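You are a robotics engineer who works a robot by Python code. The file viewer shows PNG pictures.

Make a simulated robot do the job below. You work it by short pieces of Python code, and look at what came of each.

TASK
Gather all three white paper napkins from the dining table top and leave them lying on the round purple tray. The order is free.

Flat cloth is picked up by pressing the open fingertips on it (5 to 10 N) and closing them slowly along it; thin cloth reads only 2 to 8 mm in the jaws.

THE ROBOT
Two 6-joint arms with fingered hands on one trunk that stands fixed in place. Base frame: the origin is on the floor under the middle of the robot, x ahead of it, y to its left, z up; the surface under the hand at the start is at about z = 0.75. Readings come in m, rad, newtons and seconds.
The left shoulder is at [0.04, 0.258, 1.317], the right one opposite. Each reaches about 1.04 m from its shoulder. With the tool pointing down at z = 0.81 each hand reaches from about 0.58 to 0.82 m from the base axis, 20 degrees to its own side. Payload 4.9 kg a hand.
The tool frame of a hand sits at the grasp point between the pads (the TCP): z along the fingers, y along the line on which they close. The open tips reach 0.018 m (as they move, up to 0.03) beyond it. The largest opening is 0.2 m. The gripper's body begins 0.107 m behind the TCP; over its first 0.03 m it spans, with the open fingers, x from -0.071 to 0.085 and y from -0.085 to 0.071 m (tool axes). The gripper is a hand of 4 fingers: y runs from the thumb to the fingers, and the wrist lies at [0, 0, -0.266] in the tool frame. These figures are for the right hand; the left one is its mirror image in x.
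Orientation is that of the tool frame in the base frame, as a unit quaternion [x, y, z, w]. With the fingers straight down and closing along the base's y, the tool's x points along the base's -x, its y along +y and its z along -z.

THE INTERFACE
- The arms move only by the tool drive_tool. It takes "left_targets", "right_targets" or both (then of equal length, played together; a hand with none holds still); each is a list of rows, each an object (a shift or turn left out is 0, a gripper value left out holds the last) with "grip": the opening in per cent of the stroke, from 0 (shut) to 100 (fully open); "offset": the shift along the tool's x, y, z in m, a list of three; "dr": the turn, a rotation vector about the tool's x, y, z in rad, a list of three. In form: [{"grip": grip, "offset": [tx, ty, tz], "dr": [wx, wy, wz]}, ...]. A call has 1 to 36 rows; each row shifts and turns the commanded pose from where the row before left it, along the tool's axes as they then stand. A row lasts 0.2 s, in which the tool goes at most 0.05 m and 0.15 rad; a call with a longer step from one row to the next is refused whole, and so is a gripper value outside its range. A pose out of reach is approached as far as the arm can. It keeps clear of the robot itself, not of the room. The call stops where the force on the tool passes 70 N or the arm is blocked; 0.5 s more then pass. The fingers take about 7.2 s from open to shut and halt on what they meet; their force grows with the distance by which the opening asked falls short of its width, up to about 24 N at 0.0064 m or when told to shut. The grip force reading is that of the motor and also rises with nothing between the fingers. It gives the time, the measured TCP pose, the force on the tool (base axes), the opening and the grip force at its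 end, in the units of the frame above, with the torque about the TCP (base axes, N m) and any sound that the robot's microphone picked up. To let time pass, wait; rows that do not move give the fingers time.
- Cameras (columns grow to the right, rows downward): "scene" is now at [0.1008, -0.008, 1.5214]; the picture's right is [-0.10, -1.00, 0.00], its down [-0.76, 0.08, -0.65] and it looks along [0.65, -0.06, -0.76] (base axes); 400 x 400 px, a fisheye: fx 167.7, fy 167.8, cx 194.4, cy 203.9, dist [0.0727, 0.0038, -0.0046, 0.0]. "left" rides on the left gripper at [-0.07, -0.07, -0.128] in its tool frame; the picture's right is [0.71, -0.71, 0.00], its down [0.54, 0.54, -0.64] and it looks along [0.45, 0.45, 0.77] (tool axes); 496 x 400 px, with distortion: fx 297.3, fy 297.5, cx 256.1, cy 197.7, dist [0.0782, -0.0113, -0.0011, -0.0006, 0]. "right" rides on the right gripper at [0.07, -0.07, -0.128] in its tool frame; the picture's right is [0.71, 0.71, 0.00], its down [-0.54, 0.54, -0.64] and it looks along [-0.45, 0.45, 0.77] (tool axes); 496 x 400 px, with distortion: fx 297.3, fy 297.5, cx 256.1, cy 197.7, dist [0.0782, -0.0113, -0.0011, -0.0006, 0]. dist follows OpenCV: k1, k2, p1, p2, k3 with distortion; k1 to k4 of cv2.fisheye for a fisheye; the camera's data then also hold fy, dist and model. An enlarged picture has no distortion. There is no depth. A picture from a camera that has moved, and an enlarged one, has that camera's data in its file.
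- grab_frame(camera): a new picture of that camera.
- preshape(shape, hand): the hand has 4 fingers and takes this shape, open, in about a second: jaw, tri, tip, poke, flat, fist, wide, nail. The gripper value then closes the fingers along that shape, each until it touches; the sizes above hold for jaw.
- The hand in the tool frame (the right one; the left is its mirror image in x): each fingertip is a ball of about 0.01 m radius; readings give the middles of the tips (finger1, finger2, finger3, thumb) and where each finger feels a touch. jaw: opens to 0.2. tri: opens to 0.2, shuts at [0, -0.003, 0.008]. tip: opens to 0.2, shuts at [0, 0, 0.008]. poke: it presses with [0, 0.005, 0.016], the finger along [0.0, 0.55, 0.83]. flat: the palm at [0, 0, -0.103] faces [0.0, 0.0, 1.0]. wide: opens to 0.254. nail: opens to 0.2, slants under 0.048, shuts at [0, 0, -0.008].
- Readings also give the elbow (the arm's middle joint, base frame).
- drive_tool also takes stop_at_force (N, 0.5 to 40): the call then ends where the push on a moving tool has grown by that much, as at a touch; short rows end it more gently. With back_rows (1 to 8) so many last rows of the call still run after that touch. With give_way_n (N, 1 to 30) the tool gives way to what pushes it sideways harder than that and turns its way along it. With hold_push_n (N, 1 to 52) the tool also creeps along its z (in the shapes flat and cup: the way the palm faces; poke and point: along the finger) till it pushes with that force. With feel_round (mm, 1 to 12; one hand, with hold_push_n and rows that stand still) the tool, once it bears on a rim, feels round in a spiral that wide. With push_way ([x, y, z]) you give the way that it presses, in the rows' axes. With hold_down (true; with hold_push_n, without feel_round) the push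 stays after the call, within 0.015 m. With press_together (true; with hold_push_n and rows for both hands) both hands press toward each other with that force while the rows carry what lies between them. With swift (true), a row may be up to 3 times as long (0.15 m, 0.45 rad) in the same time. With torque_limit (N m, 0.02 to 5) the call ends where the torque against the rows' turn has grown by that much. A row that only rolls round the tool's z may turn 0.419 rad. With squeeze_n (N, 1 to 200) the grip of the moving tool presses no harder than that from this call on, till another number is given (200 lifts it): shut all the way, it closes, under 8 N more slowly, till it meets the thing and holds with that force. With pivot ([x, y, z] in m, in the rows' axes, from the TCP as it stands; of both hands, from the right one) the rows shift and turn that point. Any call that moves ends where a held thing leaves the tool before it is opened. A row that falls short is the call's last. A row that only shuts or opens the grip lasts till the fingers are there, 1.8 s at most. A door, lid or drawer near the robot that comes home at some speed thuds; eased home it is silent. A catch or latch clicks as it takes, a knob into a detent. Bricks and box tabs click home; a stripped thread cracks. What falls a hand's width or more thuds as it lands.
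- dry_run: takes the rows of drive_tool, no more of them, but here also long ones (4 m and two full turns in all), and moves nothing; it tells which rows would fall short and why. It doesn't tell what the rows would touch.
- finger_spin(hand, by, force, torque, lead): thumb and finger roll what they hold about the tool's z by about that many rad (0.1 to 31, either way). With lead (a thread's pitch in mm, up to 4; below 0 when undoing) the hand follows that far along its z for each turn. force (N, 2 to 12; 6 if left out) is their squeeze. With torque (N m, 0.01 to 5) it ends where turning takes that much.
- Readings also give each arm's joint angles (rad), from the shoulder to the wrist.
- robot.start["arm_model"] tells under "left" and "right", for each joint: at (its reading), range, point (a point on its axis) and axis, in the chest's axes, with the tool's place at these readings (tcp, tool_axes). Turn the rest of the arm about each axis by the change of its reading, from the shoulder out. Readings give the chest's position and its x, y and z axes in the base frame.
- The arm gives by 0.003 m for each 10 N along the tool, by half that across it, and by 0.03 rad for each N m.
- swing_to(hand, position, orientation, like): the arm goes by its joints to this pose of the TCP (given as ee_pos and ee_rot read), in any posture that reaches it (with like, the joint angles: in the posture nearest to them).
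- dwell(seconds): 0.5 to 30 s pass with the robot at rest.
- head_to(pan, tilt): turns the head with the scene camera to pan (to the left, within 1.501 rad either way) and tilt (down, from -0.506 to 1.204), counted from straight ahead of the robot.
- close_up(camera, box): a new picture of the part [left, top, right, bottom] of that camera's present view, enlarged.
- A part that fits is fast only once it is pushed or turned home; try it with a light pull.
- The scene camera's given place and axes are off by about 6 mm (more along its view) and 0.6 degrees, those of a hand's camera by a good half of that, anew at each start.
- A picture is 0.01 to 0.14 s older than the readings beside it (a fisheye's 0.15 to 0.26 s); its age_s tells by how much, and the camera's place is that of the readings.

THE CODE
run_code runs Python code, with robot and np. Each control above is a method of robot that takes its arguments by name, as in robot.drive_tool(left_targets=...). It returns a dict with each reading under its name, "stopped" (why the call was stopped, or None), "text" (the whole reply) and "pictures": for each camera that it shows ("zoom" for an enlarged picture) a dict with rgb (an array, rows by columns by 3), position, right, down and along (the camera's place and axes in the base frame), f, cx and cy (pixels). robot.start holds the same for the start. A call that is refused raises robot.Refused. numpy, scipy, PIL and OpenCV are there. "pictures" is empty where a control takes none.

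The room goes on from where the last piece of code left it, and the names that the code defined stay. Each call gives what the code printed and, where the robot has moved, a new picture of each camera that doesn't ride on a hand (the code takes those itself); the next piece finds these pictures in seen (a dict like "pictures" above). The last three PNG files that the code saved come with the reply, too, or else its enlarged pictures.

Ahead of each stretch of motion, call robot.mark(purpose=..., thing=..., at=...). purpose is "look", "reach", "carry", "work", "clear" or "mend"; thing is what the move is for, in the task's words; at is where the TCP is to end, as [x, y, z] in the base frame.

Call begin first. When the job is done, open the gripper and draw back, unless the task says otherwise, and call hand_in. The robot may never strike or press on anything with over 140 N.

Request:
begin()

```text
The code runs in /workdir/runs/start0.
time_s: 0.0
left_ee_pos: [0.7363, -0.026, 1.0493]
left_ee_rot: [0.256, 0.967, 0.0, 0.0]
left_ft_force: [-0.2, 1.0, -0.9]
left_moment: [0.02, 0.03, 0.01]
left_gripper_width: 0.1997
left_gripper_force: 0.0
left_shape: jaw
left_fingertips: [[-0.1106, -0.0008, 0.0077], [0.0005, 0.1097, 0.0083], [0.1095, -0.0005, 0.0079], [-0.0001, -0.1094, 0.0087]]
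left_joint angles: [1.213, -0.41, 0.0, 0.635, 0.756, -2.389, 2.297]
left_elbow: [0.3734, 0.1096, 1.2277]
right_ee_pos: [0.4863, -0.5546, 1.0126]
right_ee_rot: [0.257, 0.966, 0.0, 0.0]
right_ft_force: [0.5, 0.0, 0.5]
right_moment: [-0.01, -0.02, 0.01]
right_gripper_width: 0.1999
right_gripper_force: 0.1
right_shape: jaw
right_fingertips: [[0.1096, -0.0008, 0.008], [0.0004, 0.1096, 0.0078], [-0.1098, 0.0, 0.0079], [0.0001, -0.1096, 0.0083]]
right_joint angles: [-0.382, 1.986, 0.0, 1.778, -1.609, 1.312, 1.934]
right_elbow: [0.1262, -0.6028, 1.4438]
chest position: [-0.0004, -0.0002, 1.3173]
chest axes: [[1.0, 0.0, 0.0], [0.0, 1.0, 0.0], [0.0, 0.0, 1.0]]
head pan, tilt: [-0.099, 0.866]
at 0 s; pictures: scene
```

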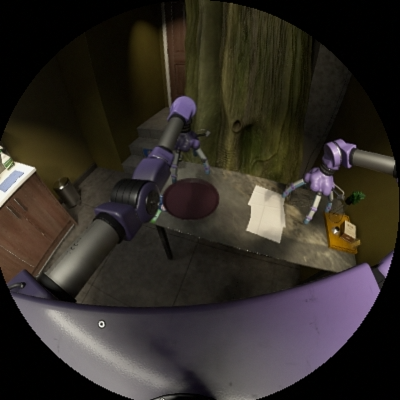

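```python
from PIL import Image
import json
print(robot.start.keys())
print(robot.start['arm_model'])
def save(p,name,scale=1):
    im=Image.fromarray(np.asarray(p['rgb']).astype(np.uint8))
    if scale!=1: im=im.resize((int(im.width*scale),int(im.height*scale)),Image.LANCZOS)
    im.save(name)
r=robot.close_up(camera='scene',box=[140,130,380,290])
z0=r['pictures']['zoom']; print({k:v for k,v in z0.items() if k!='rgb'}, z0['rgb'].shape)
save(z0,'z0.png')
r=robot.grab_frame(camera='left'); L0=r['pictures']['left']; save(L0,'L0.png',2)
r=robot.grab_frame(camera='right'); R0=r['pictures']['right']; save(R0,'R0.png',2)
print({k:v for k,v in R0.items() if k!='rgb'})
print(r['text'])
```

```text
dict_keys(['stopped', 'text', 'time_s', 'left_ee_pos', 'left_ee_rot', 'left_ft_force', 'left_moment', 'left_gripper_width', 'left_gripper_force', 'left_shape', 'left_fingertips', 'left_joint angles', 'left_elbow', 'right_ee_pos', 'right_ee_rot', 'right_ft_force', 'right_moment', 'right_gripper_width', 'right_gripper_force', 'right_shape', 'right_fingertips', 'right_joint angles', 'right_elbow', 'chest position', 'chest axes', 'head pan, tilt', 'pictures', 'arm_model'])
{'left': {'at': [1.21248, -0.40998, 0.0, 0.63478, 0.7559, -2.38883, 2.29703], 'range': [[-1.15192, 2.96706], [-0.40143, 2.56563], [0.0, 0.0], [0.03491, 2.51327], [-2.86234, 2.86234], [-2.86234, 2.86234], [-3.00197, 3.00197]], 'point': [[0.04, 0.1816, 0.0], [0.04, 0.2581, 0.0], [0.1362, 0.2135, -0.036], [0.372, 0.1094, -0.0893], [0.494, 0.0608, -0.0825], [0.7373, -0.0261, -0.0023], [0.7373, -0.0261, -0.0573]], 'axis': [[0.0, -1.0, 0.0], [0.3506, 0.0, 0.9365], [0.0, 0.0, 0.0], [-0.3733, -0.9171, 0.1398], [-0.8995, 0.3209, -0.2964], [-0.8199, -0.277, 0.501], [0.0008, 0.0005, 1.0]], 'slides': [False, False, False, False, False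, False, False], 'tcp': [0.7371, -0.0262, -0.2681], 'tool_axes': [[-0.8685, 0.4957, 0.0005], [0.4957, 0.8685, -0.0008], [-0.0008, -0.0005, -1.0]]}, 'right': {'at': [-0.38188, 1.98601, 0.0, 1.77814, -1.60972, 1.31231, 1.9333], 'range': [[-1.15192, 2.96706], [-0.40143, 2.56563], [0.0, 0.0], [0.03491, 2.51327], [-2.86234, 2.86234], [-2.86234, 2.86234], [-3.00197, 3.00197]], 'point': [[0.04, -0.1817, 0.0], [0.04, -0.2581, 0.0], [0.0568, -0.3606, 0.0419], [0.1265, -0.5996, 0.1275], [0.2492, -0.6049, 0.0807], [0.4865, -0.554, -0.0388], [0.4865, -0.554, -0.0938]], 'axis': [[0.0, -1.0, 0.0], [-0.928, 0.0, 0.3727], [0.0, 0.0, 0.0], [0.341, 0.4034, 0.8491], [0.8771, 0.1884, -0.4418], [0.1346, 0.8554, -0.5001], [0.0, 0.0001, -1.0]], 'slides': [False, False, False, False, False, False, False], 'tcp': [0.4865, -0.5539, -0.3045], 'tool_axes': [[-0.8685, 0.4957, 0.0], [0.4957, 0.8685, 0.0001], [0.0, 0.0001, -1.0]]}}
{'position': array([ 0.1008, -0.008 ,  1.5214]), 'right': array([-0.0993, -0.9951,  0.    ]), 'down': array([-0.7572,  0.0756, -0.6488]), 'along': array([ 0.6456, -0.0644, -0.761 ]), 'f': 139.5, 'cx': 100.6, 'cy': 100.6, 'age_s': 0.212} (400, 400, 3)
{'position': array([ 0.3918, -0.5801,  1.1404]), 'right': array([-2.654e-01,  9.641e-01, -5.000e-04]), 'down': array([0.7388, 0.2037, 0.6425]), 'along': array([ 0.6194,  0.1702, -0.7664]), 'f': 297.3, 'cx': 256.1, 'cy': 197.7, 'fy': 297.5, 'dist': array([ 0.0782, -0.0113, -0.0011, -0.0006,  0.    ]), 'model': 'radial', 'age_s': 0.041}
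taken
at 0 s; pictures: z0.png, L0.png, R0.png
```

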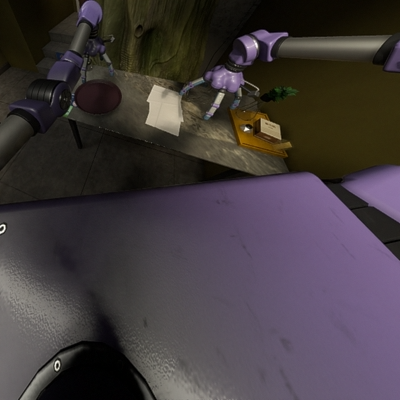

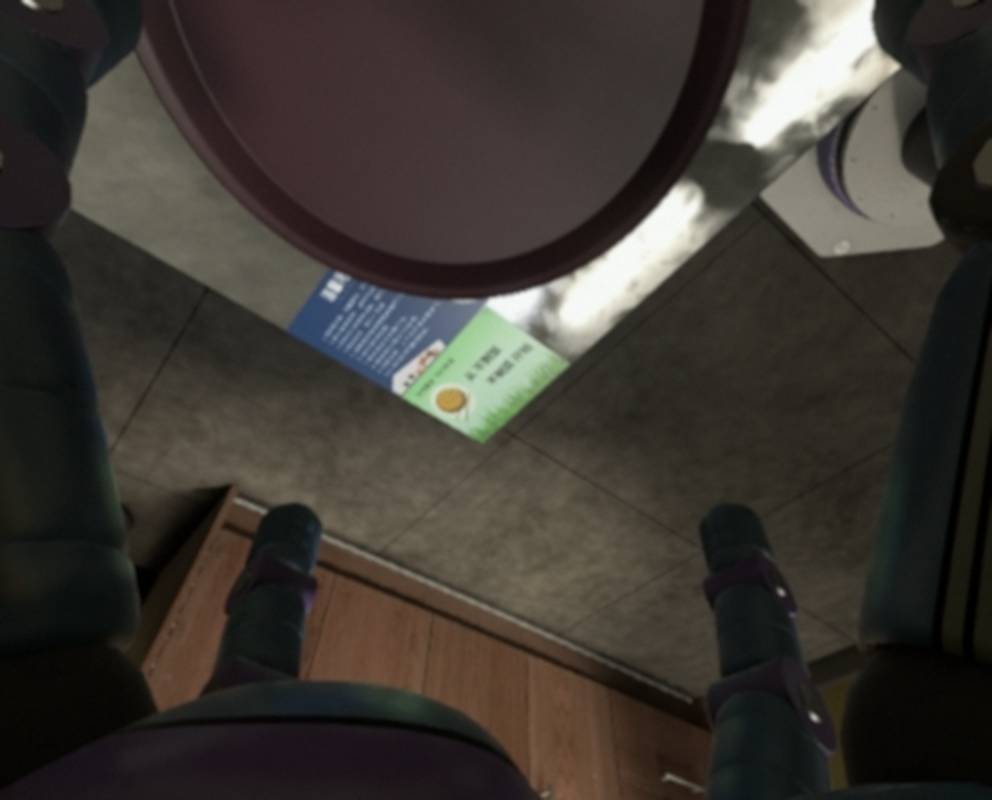

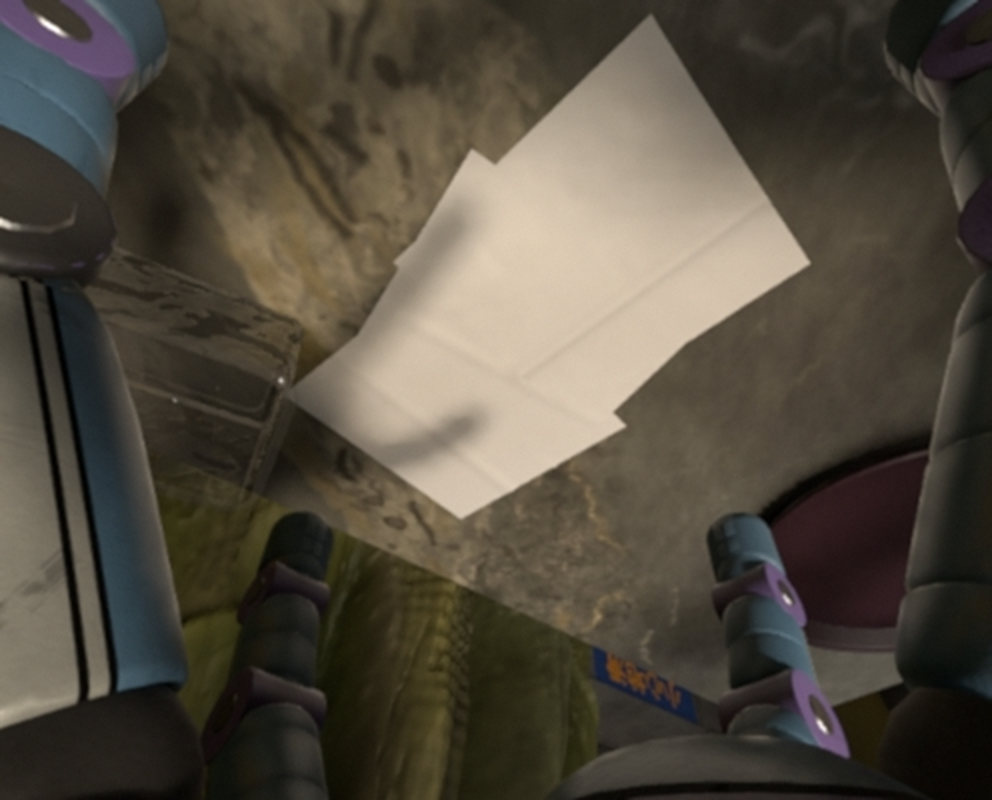

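```python
S0=robot.start['pictures']['scene']
print({k:v for k,v in S0.items() if k!='rgb'})
r=robot.close_up(camera='scene',box=[230,170,310,250]); z1=r['pictures']['zoom']; save(z1,'z1.png',2.5); print({k:v for k,v in z1.items() if k!='rgb'}, z1['rgb'].shape)
r=robot.close_up(camera='scene',box=[150,160,230,240]); z2=r['pictures']['zoom']; save(z2,'z2.png',2.5); print({k:v for k,v in z2.items() if k!='rgb'})
r=robot.close_up(camera='right',box=[130,0,420,280]); z3=r['pictures']['zoom']; save(z3,'z3.png',2.5); print({k:v for k,v in z3.items() if k!='rgb'}, z3['rgb'].shape)
```

```text
{'position': array([ 0.1008, -0.008 ,  1.5214]), 'right': array([-0.0993, -0.9951,  0.    ]), 'down': array([-0.7572,  0.0756, -0.6488]), 'along': array([ 0.6456, -0.0644, -0.761 ]), 'f': 167.7, 'cx': 194.4, 'cy': 203.9, 'fy': 167.8, 'dist': array([ 0.0727,  0.0038, -0.0046,  0.    ]), 'model': 'fisheye', 'age_s': 0.212}
{'position': array([ 0.1008, -0.008 ,  1.5214]), 'right': array([-0.0993, -0.9951,  0.    ]), 'down': array([-0.7572,  0.0756, -0.6488]), 'along': array([ 0.6456, -0.0644, -0.761 ]), 'f': 675.9, 'cx': -145.6, 'cy': 170.1, 'age_s': 0.212} (400, 400, 3)
{'position': array([ 0.1008, -0.008 ,  1.5214]), 'right': array([-0.0993, -0.9951,  0.    ]), 'down': array([-0.7572,  0.0756, -0.6488]), 'along': array([ 0.6456, -0.0644, -0.761 ]), 'f': 811.0, 'cx': 222.6, 'cy': 219.9, 'age_s': 0.212}
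{'position': array([ 0.3918, -0.5801,  1.1404]), 'right': array([-2.654e-01,  9.641e-01, -5.000e-04]), 'down': array([0.7388, 0.2037, 0.6425]), 'along': array([ 0.6194,  0.1702, -0.7664]), 'f': 429.1, 'cx': 221.8, 'cy': 276.0, 'age_s': 0.041} (394, 496, 3)
at 0 s; pictures: z1.png, z2.png, z3.png
```

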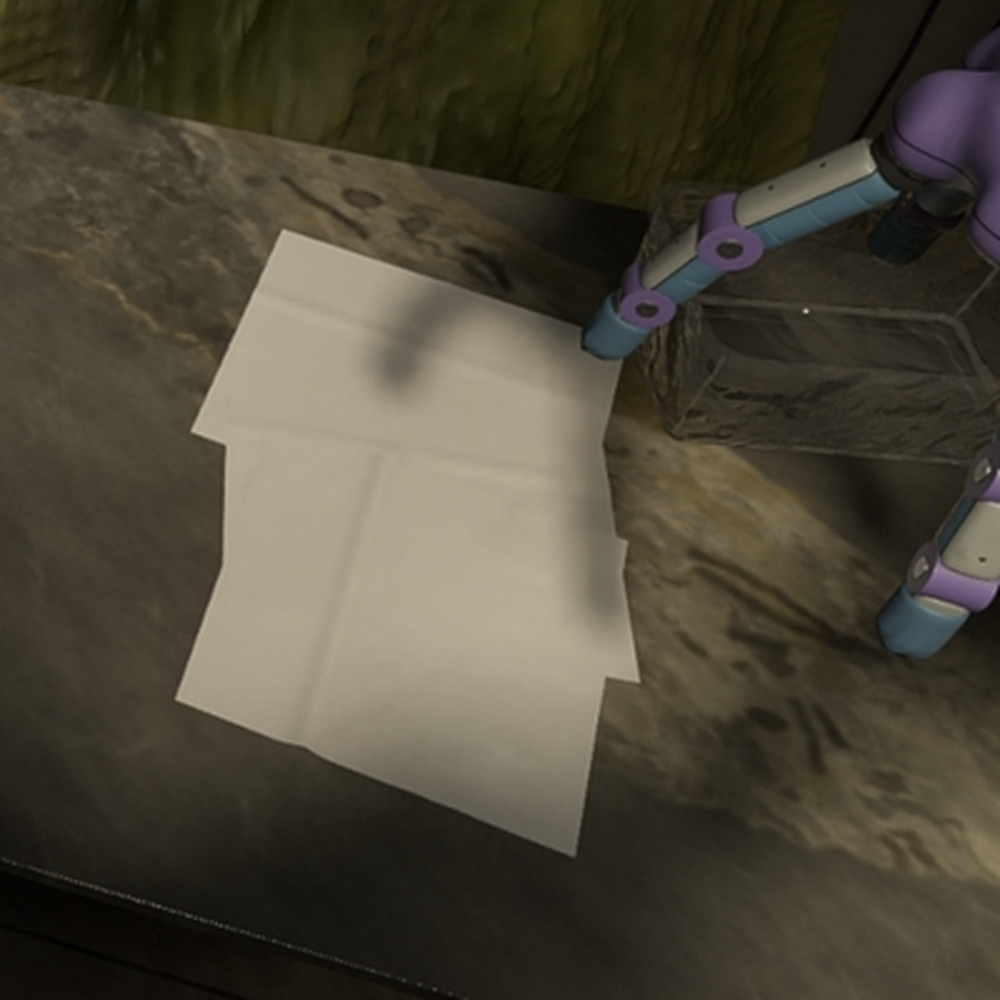

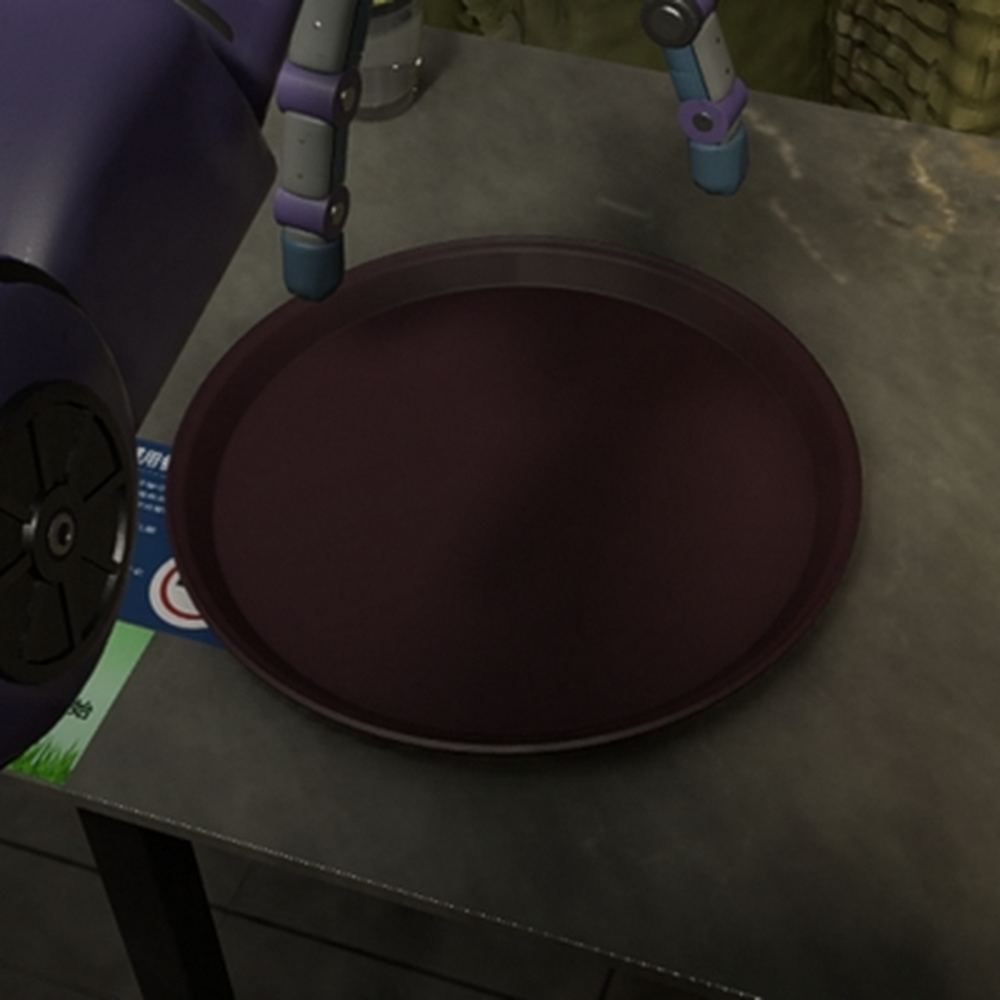

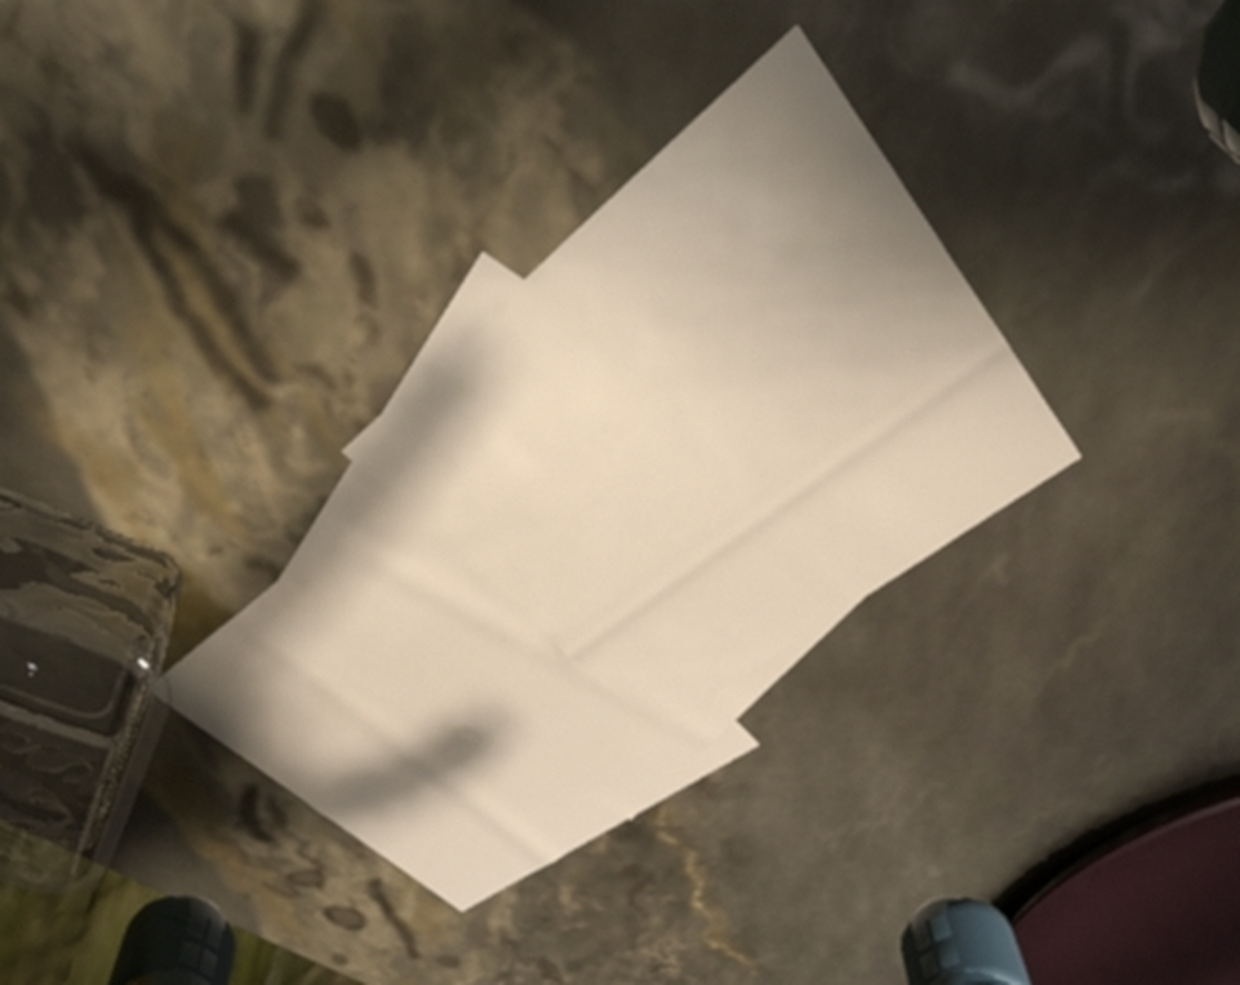

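```python
import cv2
from scipy.spatial.transform import Rotation as Rot
def ray(p,u,v):
    if 'dist' in p:
        K=np.array([[p['f'],0,p['cx']],[0,p['fy'],p['cy']],[0,0,1.]])
        pt=np.array([[[u,v]]],float)
        if p['model']=='fisheye': x,y=cv2.fisheye.undistortPoints(pt,K,np.array(p['dist'],float))[0,0]
        else: x,y=cv2.undistortPoints(pt,K,np.array(p['dist'],float))[0,0]
    else:
        x=(u-p['cx'])/p['f']; y=(v-p['cy'])/p['f']
    d=np.array(p['along'])+x*np.array(p['right'])+y*np.array(p['down'])
    return np.array(p['position']),d/np.linalg.norm(d)
def onz(p,u,v,z=0.75):
    o,d=ray(p,u,v); return o+d*(z-o[2])/d[2]
def tri(*rs):
    A=np.zeros((3,3));b=np.zeros(3)
    for o,d in rs:
        M=np.eye(3)-np.outer(d,d);A+=M;b+=M@o
    x=np.linalg.solve(A,b)
    return x,[np.linalg.norm(np.cross(x-o,d)) for o,d in rs]
def proj(p,P):
    P=np.asarray(P,float).reshape(-1,3)-np.array(p['position'])
    c=np.stack([P@p['right'],P@p['down'],P@p['along']],1)
    if 'dist' in p:
        K=np.array([[p['f'],0,p['cx']],[0,p['fy'],p['cy']],[0,0,1.]])
        if p['model']=='fisheye':
            uv=cv2.fisheye.projectPoints(c.reshape(-1,1,3),np.zeros(3),np.zeros(3),K,np.array(p['dist'],float))[0].reshape(-1,2)
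        else:
            k1,k2,p1,p2,k3=p['dist']; x=c[:,0]/c[:,2]; y=c[:,1]/c[:,2]; r2=x*x+y*y
            f=1+k1*r2+k2*r2**2+k3*r2**3
            uv=np.stack([p['cx']+p['f']*(x*f+2*p1*x*y+p2*(r2+2*x*x)),p['cy']+p['fy']*(y*f+p1*(r2+2*y*y)+2*p2*x*y)],1)
            uv[r2>2]=-1e4
    else:
        uv=np.stack([p['cx']+p['f']*c[:,0]/c[:,2],p['cy']+p['f']*c[:,1]/c[:,2]],1)
    uv[c[:,2]<=0]=-1e4
    return uv
def top(p,x0,x1,y0,y1,z=0.75,res=0.0005,grid=0.05,gain=1):
    # picture: up = +x, left = +y
    xs=np.arange(x1,x0,-res); ys=np.arange(y1,y0,-res)
    X,Y=np.meshgrid(xs,ys,indexing='ij')
    uv=proj(p,np.stack([X.ravel(),Y.ravel(),np.full(X.size,z)],1)).astype(np.float32)
    im=cv2.remap(np.asarray(p['rgb']).astype(np.uint8),uv[:,0].reshape(X.shape),uv[:,1].reshape(X.shape),cv2.INTER_CUBIC)
    im=np.ascontiguousarray(np.clip(im.astype(float)*gain,0,255).astype(np.uint8))
    if grid:
        for x in np.arange(np.ceil(x0/grid)*grid,x1,grid):
            r=int((x1-x)/res); 
            cv2.putText(im,'%.2f'%x,(2,r),0,0.45,(255,255,0),1)
            for y in np.arange(np.ceil(y0/grid)*grid,y1,grid):
                cv2.drawMarker(im,(int((y1-y)/res),r),(0,255,255),cv2.MARKER_CROSS,7,1)
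        for y in np.arange(np.ceil(y0/grid)*grid,y1,grid):
            cv2.putText(im,'%.2f'%y,(int((y1-y)/res)-15,12),0,0.45,(255,255,0),1)
    return im
def un(u,s=2.5): return (u+0.5)/s-0.5
pairs=[((283,229),(463,911)),((191,431),(759,744)),((175,698),(1082,456)),((576,857),(798,25)),((640,682),(483,251)),((627,541),(343,452))]
for a,b in pairs:
    print(tri(ray(z1,un(a[0]),un(a[1])),ray(z3,un(b[0]),un(b[1]))), onz(z1,un(a[0]),un(a[1])), onz(z3,un(b[0]),un(b[1])))
Image.fromarray(top(z1,0.45,0.95,-0.75,-0.3)).save('t1.png')
Image.fromarray(top(z3,0.45,0.95,-0.75,-0.3)).save('t3.png')
Image.fromarray(top(S0,0.2,1.2,-1.3,0.4,res=0.0015,grid=0.1,gain=1.5)).save('t0.png')
```

```text
(array([ 0.86120522, -0.50451318,  0.76873576]), [np.float64(0.002741270728509857), np.float64(0.0027412707285100423)]) [ 0.8840647  -0.51876235  0.75      ] [ 0.88032579 -0.50064965  0.75      ]
(array([ 0.70323765, -0.39417755,  0.76575872]), [np.float64(0.0019703690020999877), np.float64(0.00197036900209995)]) [ 0.71837751 -0.40291759  0.75      ] [ 0.71367719 -0.38695975  0.75      ]
(array([ 0.5293378 , -0.3309733 ,  0.76427837]), [np.float64(0.001729345671102435), np.float64(0.0017293456711025318)]) [ 0.53941302 -0.33709021  0.75      ] [ 0.53268901 -0.32233135  0.75      ]
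(array([ 0.42444458, -0.49583308,  0.76600853]), [np.float64(0.0002616464020961739), np.float64(0.0002616464020961153)]) [ 0.43156721 -0.50610264  0.75      ] [ 0.42558601 -0.49233831  0.75      ]
(array([ 0.51336907, -0.57202025,  0.76859047]), [np.float64(0.0008093455697411108), np.float64(0.0008093455697411324)]) [ 0.52445414 -0.58591564  0.75      ] [ 0.51858637 -0.57184827  0.75      ]
(array([ 0.59932093, -0.60680259,  0.77059402]), [np.float64(0.0009945369782612518), np.float64(0.00099453697826133)]) [ 0.61420764 -0.62348382  0.75      ] [ 0.6096852  -0.60838867  0.75      ]
at 0 s; pictures: t1.png, t3.png, t0.png
```

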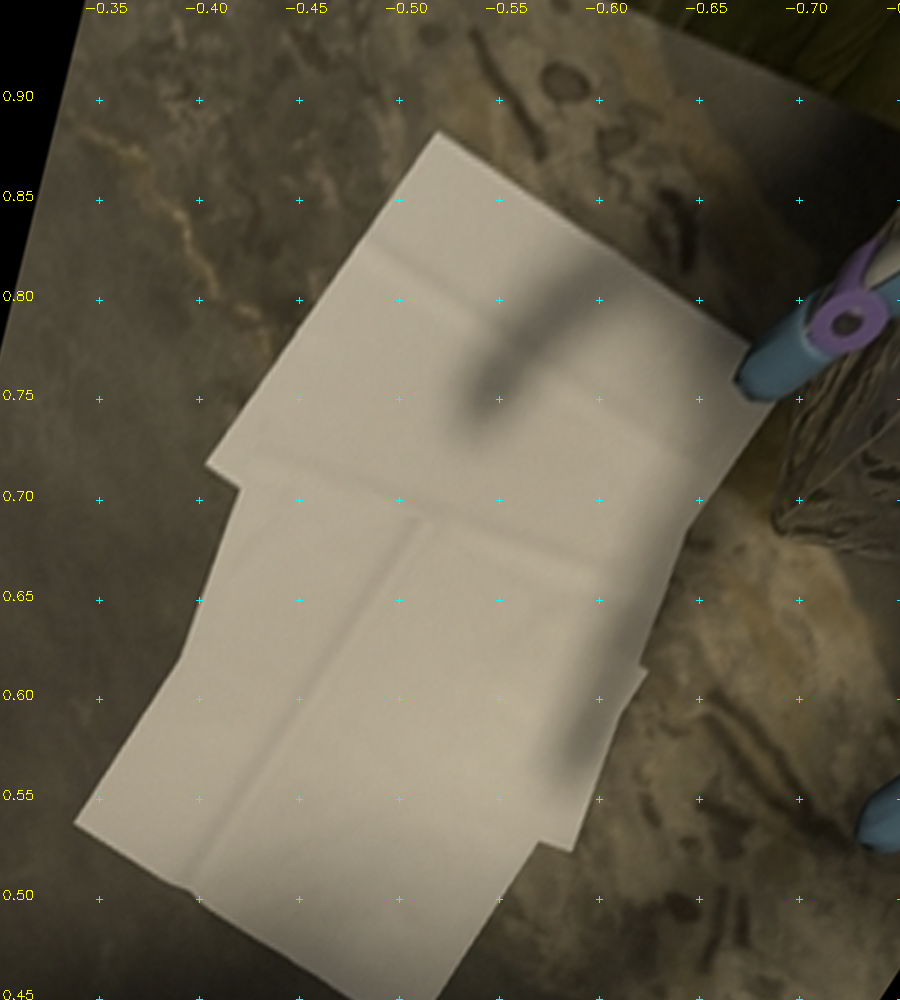

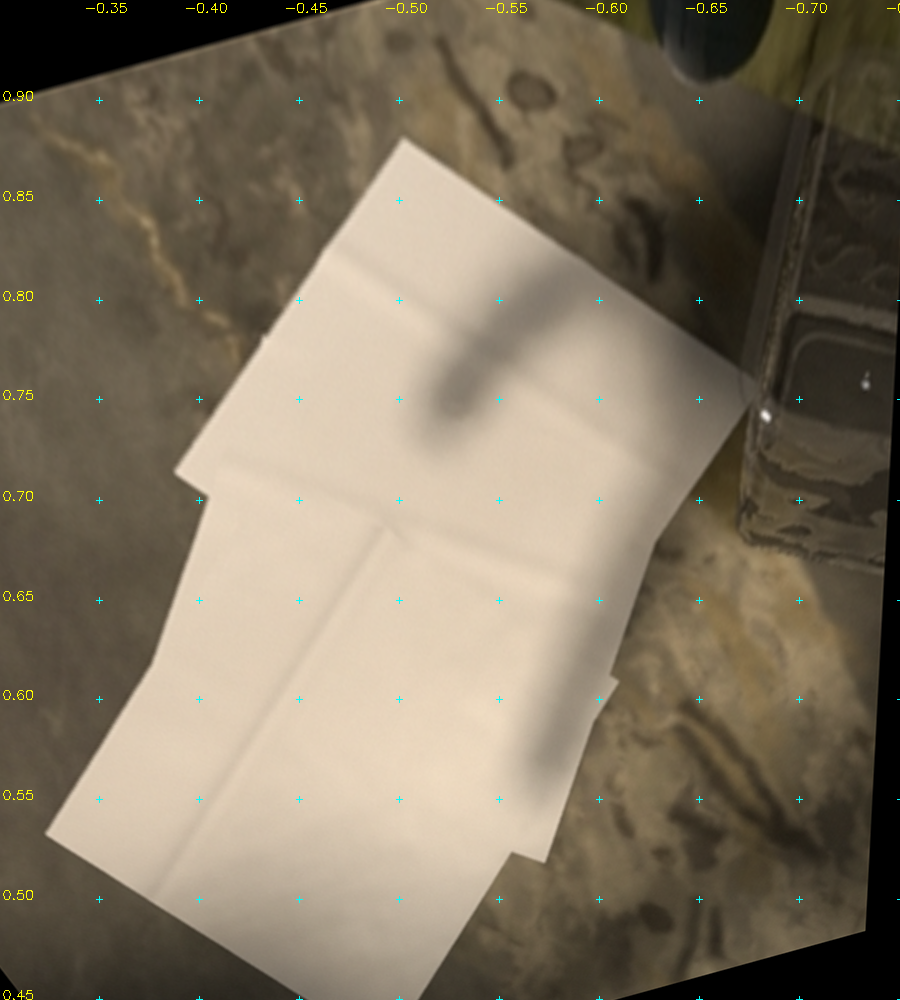

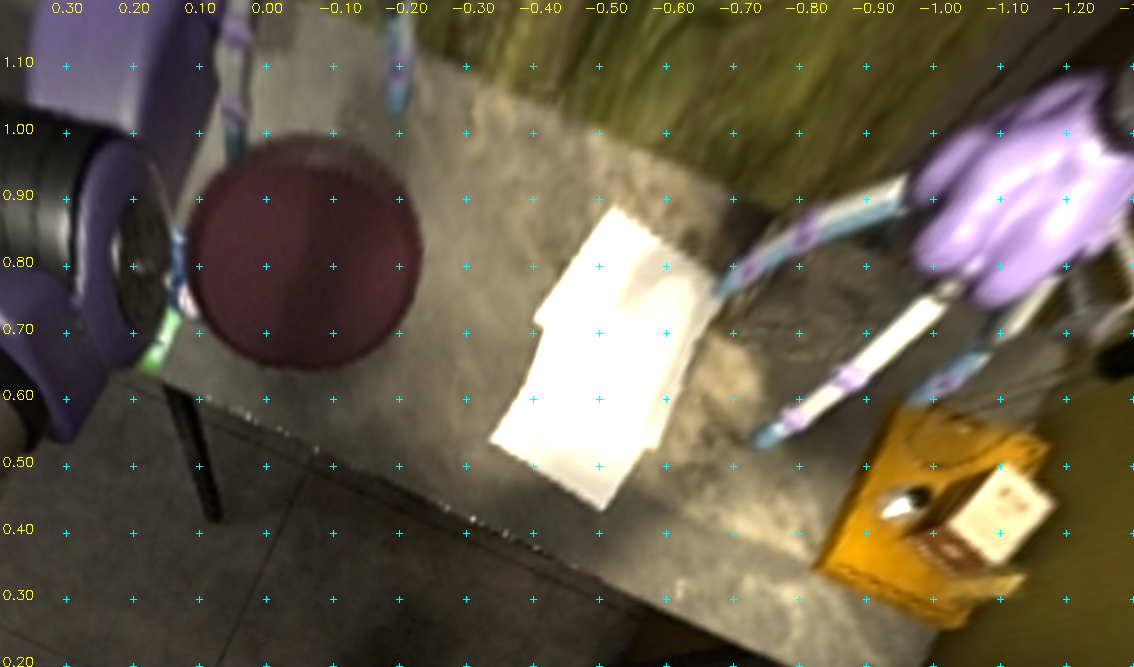

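```python
def avgzoom(cam,box,n=6):
    acc=None
    for i in range(n):
        p=robot.close_up(camera=cam,box=box)['pictures']['zoom']
        acc=np.asarray(p['rgb']).astype(float) if acc is None else acc+p['rgb']
    p=dict(p); p['rgbf']=acc/n; p['rgb']=np.round(acc/n).astype(np.uint8); return p
def enh(p,name,s=2.5,sig=6,g=14):
    a=p['rgbf'].mean(2) if 'rgbf' in p else np.asarray(p['rgb']).astype(float).mean(2)
    h=cv2.GaussianBlur(a,(0,0),0.7)-cv2.GaussianBlur(a,(0,0),sig)
    im=np.clip(128+g*h,0,255).astype(np.uint8)
    Image.fromarray(im).resize((int(im.shape[1]*s),int(im.shape[0]*s)),Image.BICUBIC).save(name)
za=avgzoom('right',[170,70,370,240],10); enh(za,'e1.png',2)
zb=avgzoom('scene',[242,184,292,244],10); enh(zb,'e2.png',2.5)
zc=avgzoom('scene',[275,160,375,260],2); save(zc,'zc.png',2.5)
```

```text
at 0 s; pictures: e1.png, e2.png, zc.png
```

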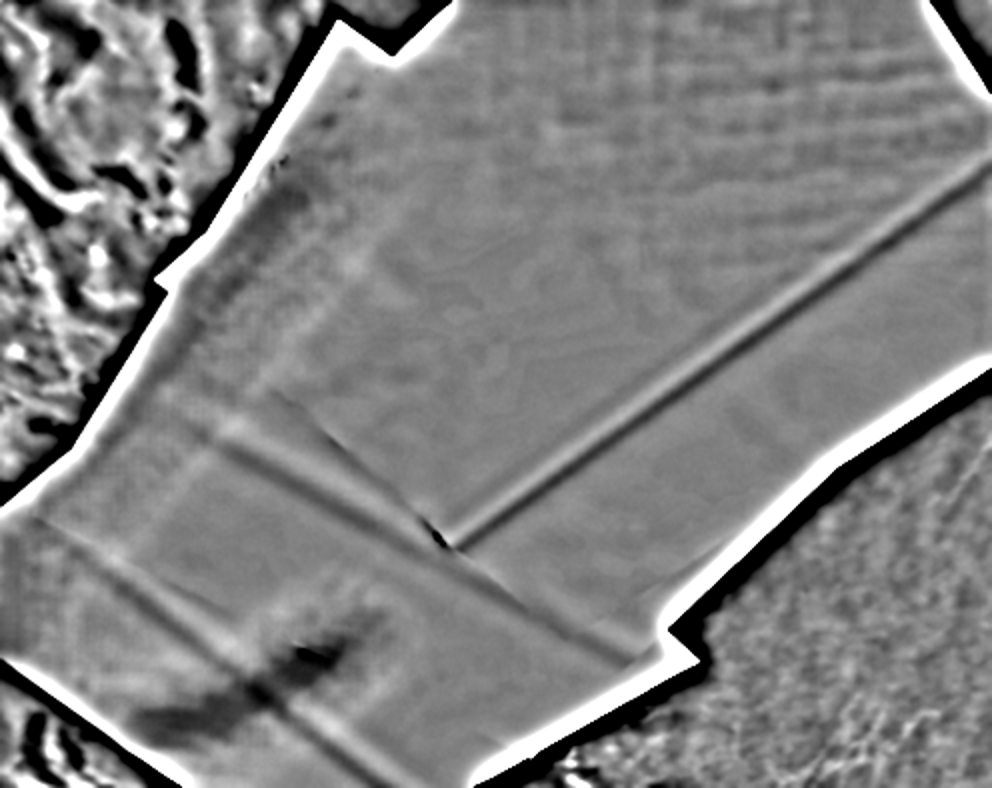

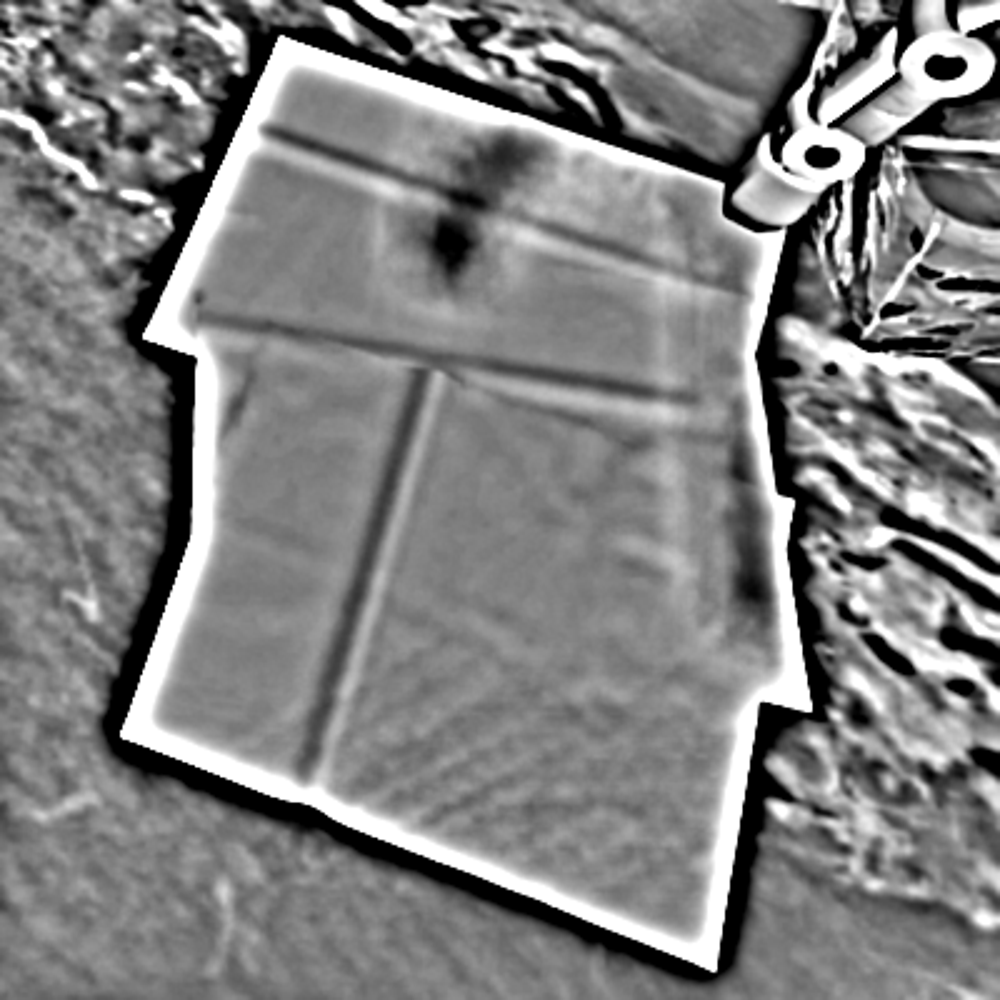

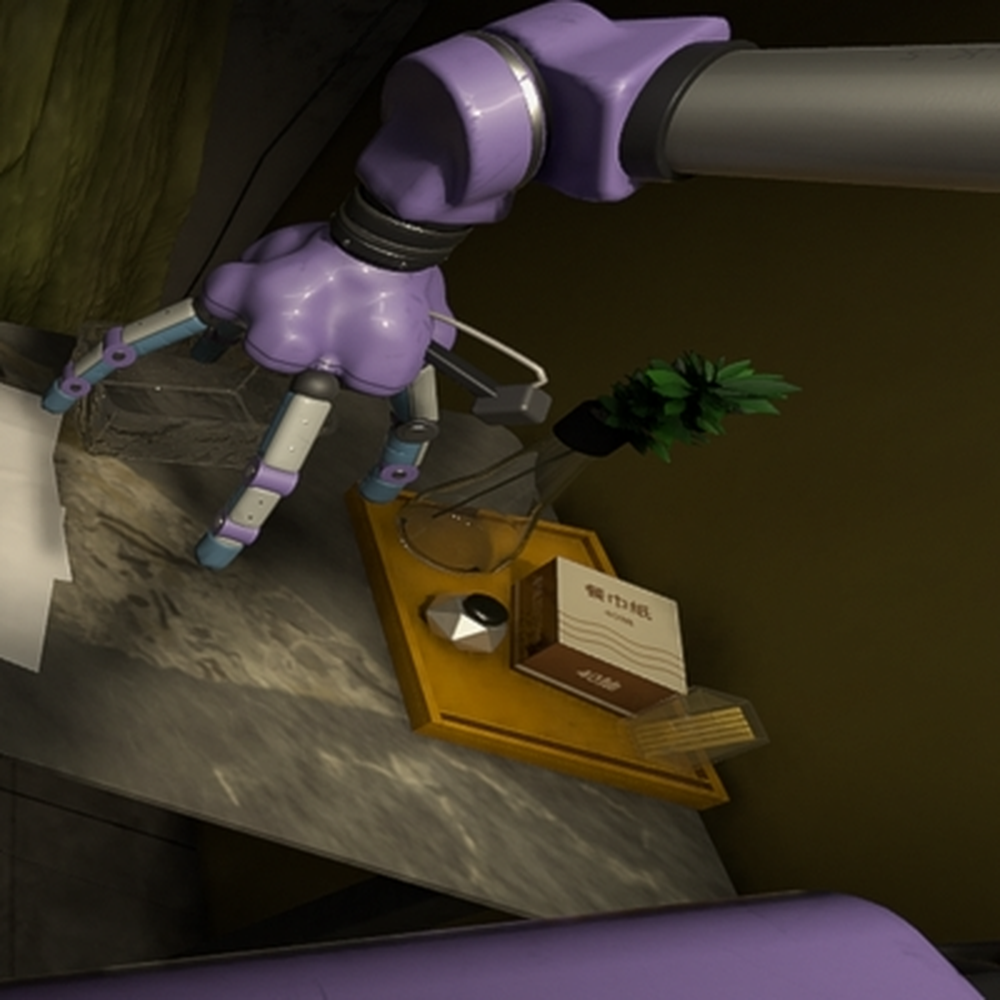

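```python
from scipy.optimize import least_squares
rimS=[(167,500),(185,420),(240,345),(400,252),(520,235),(650,250),(780,320),(845,410),(862,490),(840,590),(760,680),(650,735),(510,755),(380,738),(260,680),(190,590)]
flS=[(213,510),(260,400),(400,305),(520,287),(650,305),(770,390),(815,500)]
rimL=[(140,50),(180,135),(250,222),(340,275),(460,299),(560,278),(660,205),(720,110),(750,10)]
flL=[(175,20),(230,130),(330,225),(460,263),(560,240),(650,160),(700,40)]
def fitc(P):
    P=np.array(P)[:,:2]; A=np.c_[2*P,np.ones(len(P))]; s=np.linalg.lstsq(A,(P**2).sum(1),rcond=None)[0]; r=np.sqrt(s[2]+s[0]**2+s[1]**2)
    return np.round(s[:2],4),round(r,4),round(np.std(np.linalg.norm(P-s[:2],axis=1)),4)
for z in (0.76,0.77,0.78,0.79,0.80):
    print(z,'rim',fitc([onz(z2,un(u),un(v),z) for u,v in rimS]),fitc([onz(L0,un(u,2),un(v,2),z) for u,v in rimL]))
for z in (0.75,0.76,0.77):
    print(z,'floor',fitc([onz(z2,un(u),un(v),z) for u,v in flS]),fitc([onz(L0,un(u,2),un(v,2),z) for u,v in flL]))
# glass box
print('box foot',tri(ray(z1,un(678),un(437)),ray(z3,un(180),un(565))))
print('box top near-left?',tri(ray(z1,un(690),un(298)),ray(z3,un(112),un(740))))
state=dict(robot.start)
def pose(h,s=None):
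    s=s or state
    return np.array(s[h+'_ee_pos'],float),Rot.from_quat(s[h+'_ee_rot'])
def rows_from(p0,R0,poses,grips=None):
    rows=[];p,R=np.array(p0,float),R0
    for i,(q,Q) in enumerate(poses):
        row={'offset':[float(x) for x in R.inv().apply(np.array(q)-p)],'dr':[float(x) for x in (R.inv()*Q).as_rotvec()]}
        if grips is not None and grips[i] is not None: row['grip']=float(grips[i])
        rows.append(row);p,R=np.array(q,float),Q
    return rows
def ori(yaw_deg,tilt_deg=0):
    # yaw: heading of tool -x (outward); tilt: fingers lean outward along it
    return Rot.from_euler('z',yaw_deg,degrees=True)*Rot.from_euler('y',-tilt_deg,degrees=True)*Rot.from_quat([0,1,0,0])
print(ori(-29.7).as_quat(),ori(0,15).as_matrix())
p,R=pose('right')
for name,ps in {'A':[([0.54,-0.44,0.775],ori(-32))],'C':[([0.72,-0.53,0.775],ori(-34))],'C8':[([0.72,-0.53,0.775],ori(-34,8))],
  'T0':[([0.78,-0.05,0.95],ori(0,0)),([0.78,-0.05,0.80],ori(0,0))],'T15':[([0.78,-0.05,0.95],ori(10,15)),([0.78,-0.05,0.80],ori(10,15))]}.items():
    print(name,robot.dry_run(right_targets=rows_from(p,R,ps))['text'])
pl,Rl=pose('left')
print(robot.dry_run(left_targets=rows_from(pl,Rl,[([0.62,0.40,1.05],Rl)]))['text'])
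print(robot.dry_run(left_targets=rows_from(pl,Rl,[([0.62,0.40,1.05],ori(5))]))['text'])
```

```text
0.76 rim (array([ 0.8049, -0.0576]), np.float64(0.1783), np.float64(0.0017)) (array([ 0.7874, -0.0416]), np.float64(0.1813), np.float64(0.0023))
0.77 rim (array([ 0.7957, -0.057 ]), np.float64(0.1759), np.float64(0.0017)) (array([ 0.7868, -0.0435]), np.float64(0.1769), np.float64(0.0022))
0.78 rim (array([ 0.7864, -0.0563]), np.float64(0.1736), np.float64(0.0016)) (array([ 0.7862, -0.0454]), np.float64(0.1726), np.float64(0.0022))
0.79 rim (array([ 0.7772, -0.0557]), np.float64(0.1712), np.float64(0.0016)) (array([ 0.7857, -0.0473]), np.float64(0.1682), np.float64(0.0021))
0.8 rim (array([ 0.7679, -0.055 ]), np.float64(0.1689), np.float64(0.0016)) (array([ 0.7851, -0.0492]), np.float64(0.1639), np.float64(0.0021))
0.75 floor (array([ 0.7992, -0.0566]), np.float64(0.1533), np.float64(0.0013)) (array([ 0.7864, -0.0464]), np.float64(0.158), np.float64(0.0007))
0.76 floor (array([ 0.7902, -0.056 ]), np.float64(0.1513), np.float64(0.0013)) (array([ 0.7859, -0.0481]), np.float64(0.1542), np.float64(0.0007))
0.77 floor (array([ 0.7811, -0.0554]), np.float64(0.1494), np.float64(0.0013)) (array([ 0.7853, -0.0499]), np.float64(0.1505), np.float64(0.0007))
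box foot (array([ 0.65922805, -0.66145056,  0.78233944]), [np.float64(0.000988788034845595), np.float64(0.0009887880348457482)])
box top near-left? (array([ 0.71610473, -0.67288394,  0.83252363]), [np.float64(0.003817685973285033), np.float64(0.0038176859732847817)])
[0.25628937 0.9666001  0.         0.        ] [[-0.96592583  0.          0.25881905]
 [ 0.          1.          0.        ]
 [-0.25881905  0.         -0.96592583]]
A right hand would fall short: row 1 (row 1: joint 2 at its end (1 is at the shoulder); short by 0.063 m and 0.0 rad; another posture of the arm reaches the last pose)
right fingertips at the last pose, as now bent (base frame): [[0.448, -0.382, 0.767], [0.598, -0.347, 0.767], [0.633, -0.497, 0.767], [0.482, -0.533, 0.767]]
C right hand would fall short: row 1 (row 1: joint 2 at its end (1 is at the shoulder); short by 0.157 m and 0.035 rad; no clear posture reaches the last pose from here; it does with the tool turned by [0.105, -0.506, 0.0] rad about the base axes)
right fingertips at the last pose, as now bent (base frame): [[0.63, -0.468, 0.767], [0.781, -0.439, 0.767], [0.811, -0.59, 0.767], [0.659, -0.62, 0.767]]
C8 right hand would fall short: row 1 (row 1: joint 2 at its end (1 is at the shoulder); short by 0.148 m and 0.07 rad; another posture of the arm reaches the last pose)
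right fingertips at the last pose, as now bent (base frame): [[0.632, -0.469, 0.752], [0.782, -0.439, 0.767], [0.811, -0.59, 0.782], [0.66, -0.621, 0.767]]
T0 right hand would fall short: row 1, 2 (row 1: joint 2 at its end (1 is at the shoulder); short by 0.455 m and 0.401 rad; no clear posture reaches the last pose from here)
right fingertips at the last pose, as now bent (base frame): [[0.67, -0.049, 0.792], [0.779, 0.06, 0.792], [0.888, -0.049, 0.792], [0.78, -0.159, 0.792]]
T15 right hand would fall short: row 1, 2 (row 1: joint 2 at its end (1 is at the shoulder); short by 0.444 m and 0.559 rad; no clear posture reaches the last pose from here; it does with the tool turned by [0.419, -0.297, 0.087] rad about the base axes)
right fingertips at the last pose, as now bent (base frame): [[0.678, -0.067, 0.764], [0.762, 0.059, 0.792], [0.885, -0.03, 0.82], [0.801, -0.157, 0.792]]
left hand would fall short: row 1 (row 1: joint 5 at its end (1 is at the shoulder); short by 0.352 m and 0.0 rad; no clear posture reaches the last pose from here; it does with the tool turned by [-0.122, -0.227, 0.0] rad about the base axes)
left fingertips at the last pose, as now bent (base frame): [[0.717, 0.345, 1.041], [0.676, 0.496, 1.041], [0.526, 0.454, 1.041], [0.567, 0.304, 1.041]]
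left hand would fall short: row 1 (row 1: joint 5 at its end (1 is at the shoulder); short by 0.352 m and 0.489 rad; no clear posture reaches the last pose from here; it does with the tool turned by [-0.175, -0.192, 0.0] rad about the base axes)
left fingertips at the last pose, as now bent (base frame): [[0.731, 0.409, 1.041], [0.612, 0.51, 1.041], [0.512, 0.39, 1.041], [0.631, 0.29, 1.041]]
at 0 s; pictures: scene
```

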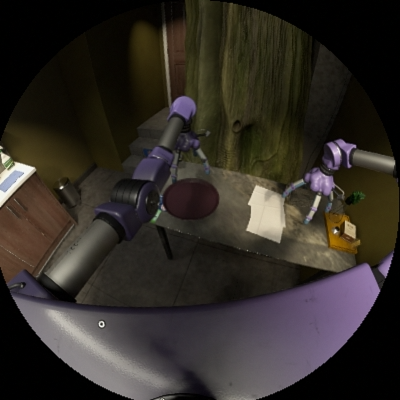

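```python
AM=robot.start['arm_model']; CH=np.array(robot.start['chest position'])
def rod(a,t):
    K=np.array([[0,-a[2],a[1]],[a[2],0,-a[0]],[-a[1],a[0],0]]); return np.eye(3)+np.sin(t)*K+(1-np.cos(t))*K@K
IDX=[0,1,3,4,5,6]
def fk(h,q,full=False):
    m=AM[h]; R=np.eye(3); t=np.zeros(3); pts=[];axs=[]
    for i in range(7):
        a=np.array(m['axis'][i]);c=np.array(m['point'][i])
        pts.append(R@c+t+CH)
        if np.linalg.norm(a)<0.5: axs.append(np.zeros(3)); continue
        a=a/np.linalg.norm(a); axs.append(R@a)
        Ri=rod(a,q[i]-m['at'][i]); t=t+R@(c-Ri@c); R=R@Ri
    T=Rot.from_matrix(np.array(m['tool_axes']).T).as_matrix()
    p=R@np.array(m['tcp'])+t+CH
    return (p,R@T,np.array(pts),np.array(axs)) if full else (p,R@T)
def ik(h,p,R,q0,iters=60,lim=True):
    q=np.array(q0,float); rg=np.array(AM[h]['range']); Rm=R.as_matrix(); p=np.array(p,float)
    for k in range(iters):
        pp,RR,pts,axs=fk(h,q,True)
        e=np.r_[p-pp,0.3*Rot.from_matrix(Rm@RR.T).as_rotvec()]
        if np.linalg.norm(e)<1e-4: break
        J=np.array([np.r_[np.cross(axs[i],pp-pts[i]),0.3*axs[i]] for i in IDX]).T
        dq=J.T@np.linalg.solve(J@J.T+1e-4*np.eye(6),e); dq*=min(1,0.4/np.abs(dq).max())
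        q[IDX]+=dq
        if lim: q=np.clip(q,rg[:,0],rg[:,1])
    return q,np.linalg.norm(e)
rng=np.random.default_rng(0)
def allik(h,p,R,n=40):
    rg=np.array(AM[h]['range']); out=[]
    for k in range(n):
        q,e=ik(h,p,R,rng.uniform(rg[:,0],rg[:,1]),50)
        if e<1e-3 and not any(np.abs(q-o).max()<0.05 for o in out): out.append(q)
    return sorted(out,key=lambda q:tuple(np.round(q,1)))
np.set_printoptions(precision=3,suppress=True,linewidth=160)
p,R=pose('right')
for name,(pp,RR) in {'start':(p,R),'A':([0.54,-0.44,0.775],ori(-32)),'A up':([0.54,-0.44,0.98],ori(-32)),'B':([0.61,-0.48,0.775],ori(-20)),'C':([0.70,-0.51,0.775],ori(-34)),'C8':([0.72,-0.53,0.775],ori(-34,8)),
   'T15':([0.785,-0.05,0.80],ori(10,15)),'T15up':([0.785,-0.05,0.98],ori(10,15)),'T25':([0.785,-0.05,0.80],ori(10,25))}.items():
    print(name)
    for q in allik('right',pp,RR): print('  ',q,'elbow',fk('right',q,True)[2][3])
```

```text
start
   [-0.383  1.987  0.     1.776 -1.608  1.311  1.934] elbow [ 0.126 -0.6    1.445]
   [-0.383  1.987  0.     1.776  2.268 -1.311 -0.474] elbow [ 0.126 -0.6    1.445]
   [ 0.209  1.155  0.     1.776 -2.823  2.364  1.403] elbow [ 0.103 -0.6    1.177]
   [ 0.209  1.155  0.     1.776  2.087 -2.363  0.029] elbow [ 0.103 -0.6    1.177]
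A
   [ 0.217  0.449  0.     1.537  1.217 -2.191 -0.256] elbow [ 0.144 -0.42   0.996]
   [0.217 0.448 0.    1.537 2.816 2.191 1.344] elbow [ 0.144 -0.42   0.996]
A up
   [-0.7    2.545  0.     1.778 -0.937  0.822  2.093] elbow [ 0.264 -0.468  1.532]
   [-0.7    2.545  0.     1.777  2.633 -0.822 -0.619] elbow [ 0.264 -0.468  1.532]
B
   [ 0.45   0.42   0.     1.209  1.085 -2.081 -0.661] elbow [ 0.217 -0.41   1.025]
   [0.45  0.42  0.    1.21  2.813 2.081 1.068] elbow [ 0.217 -0.41   1.025]
C
   [ 0.865  0.354  0.     0.563  0.773 -1.762 -0.732] elbow [ 0.327 -0.388  1.115]
   [0.866 0.353 0.    0.562 2.824 1.761 1.32 ] elbow [ 0.328 -0.387  1.115]
C8
   [ 0.801  0.363  0.     0.662  0.697 -1.634 -0.767] elbow [ 0.313 -0.391  1.098]
   [0.801 0.363 0.    0.663 2.859 1.634 1.396] elbow [ 0.313 -0.391  1.098]
T15
   [ 0.859 -0.28   0.     0.644  0.241 -1.499 -1.085] elbow [ 0.333 -0.155  1.108]
T15up
   [ 0.92  -0.322  0.     0.987  0.477 -2.045 -0.873] elbow [ 0.341 -0.14   1.129]
T25
   [ 0.657 -0.301  0.     0.936  0.158 -1.393 -1.172] elbow [ 0.283 -0.148  1.055]
   [ 0.657 -0.302  0.     0.936  2.506  1.393  1.177] elbow [ 0.283 -0.147  1.055]
at 0 s; pictures: none, as the robot has not moved
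```

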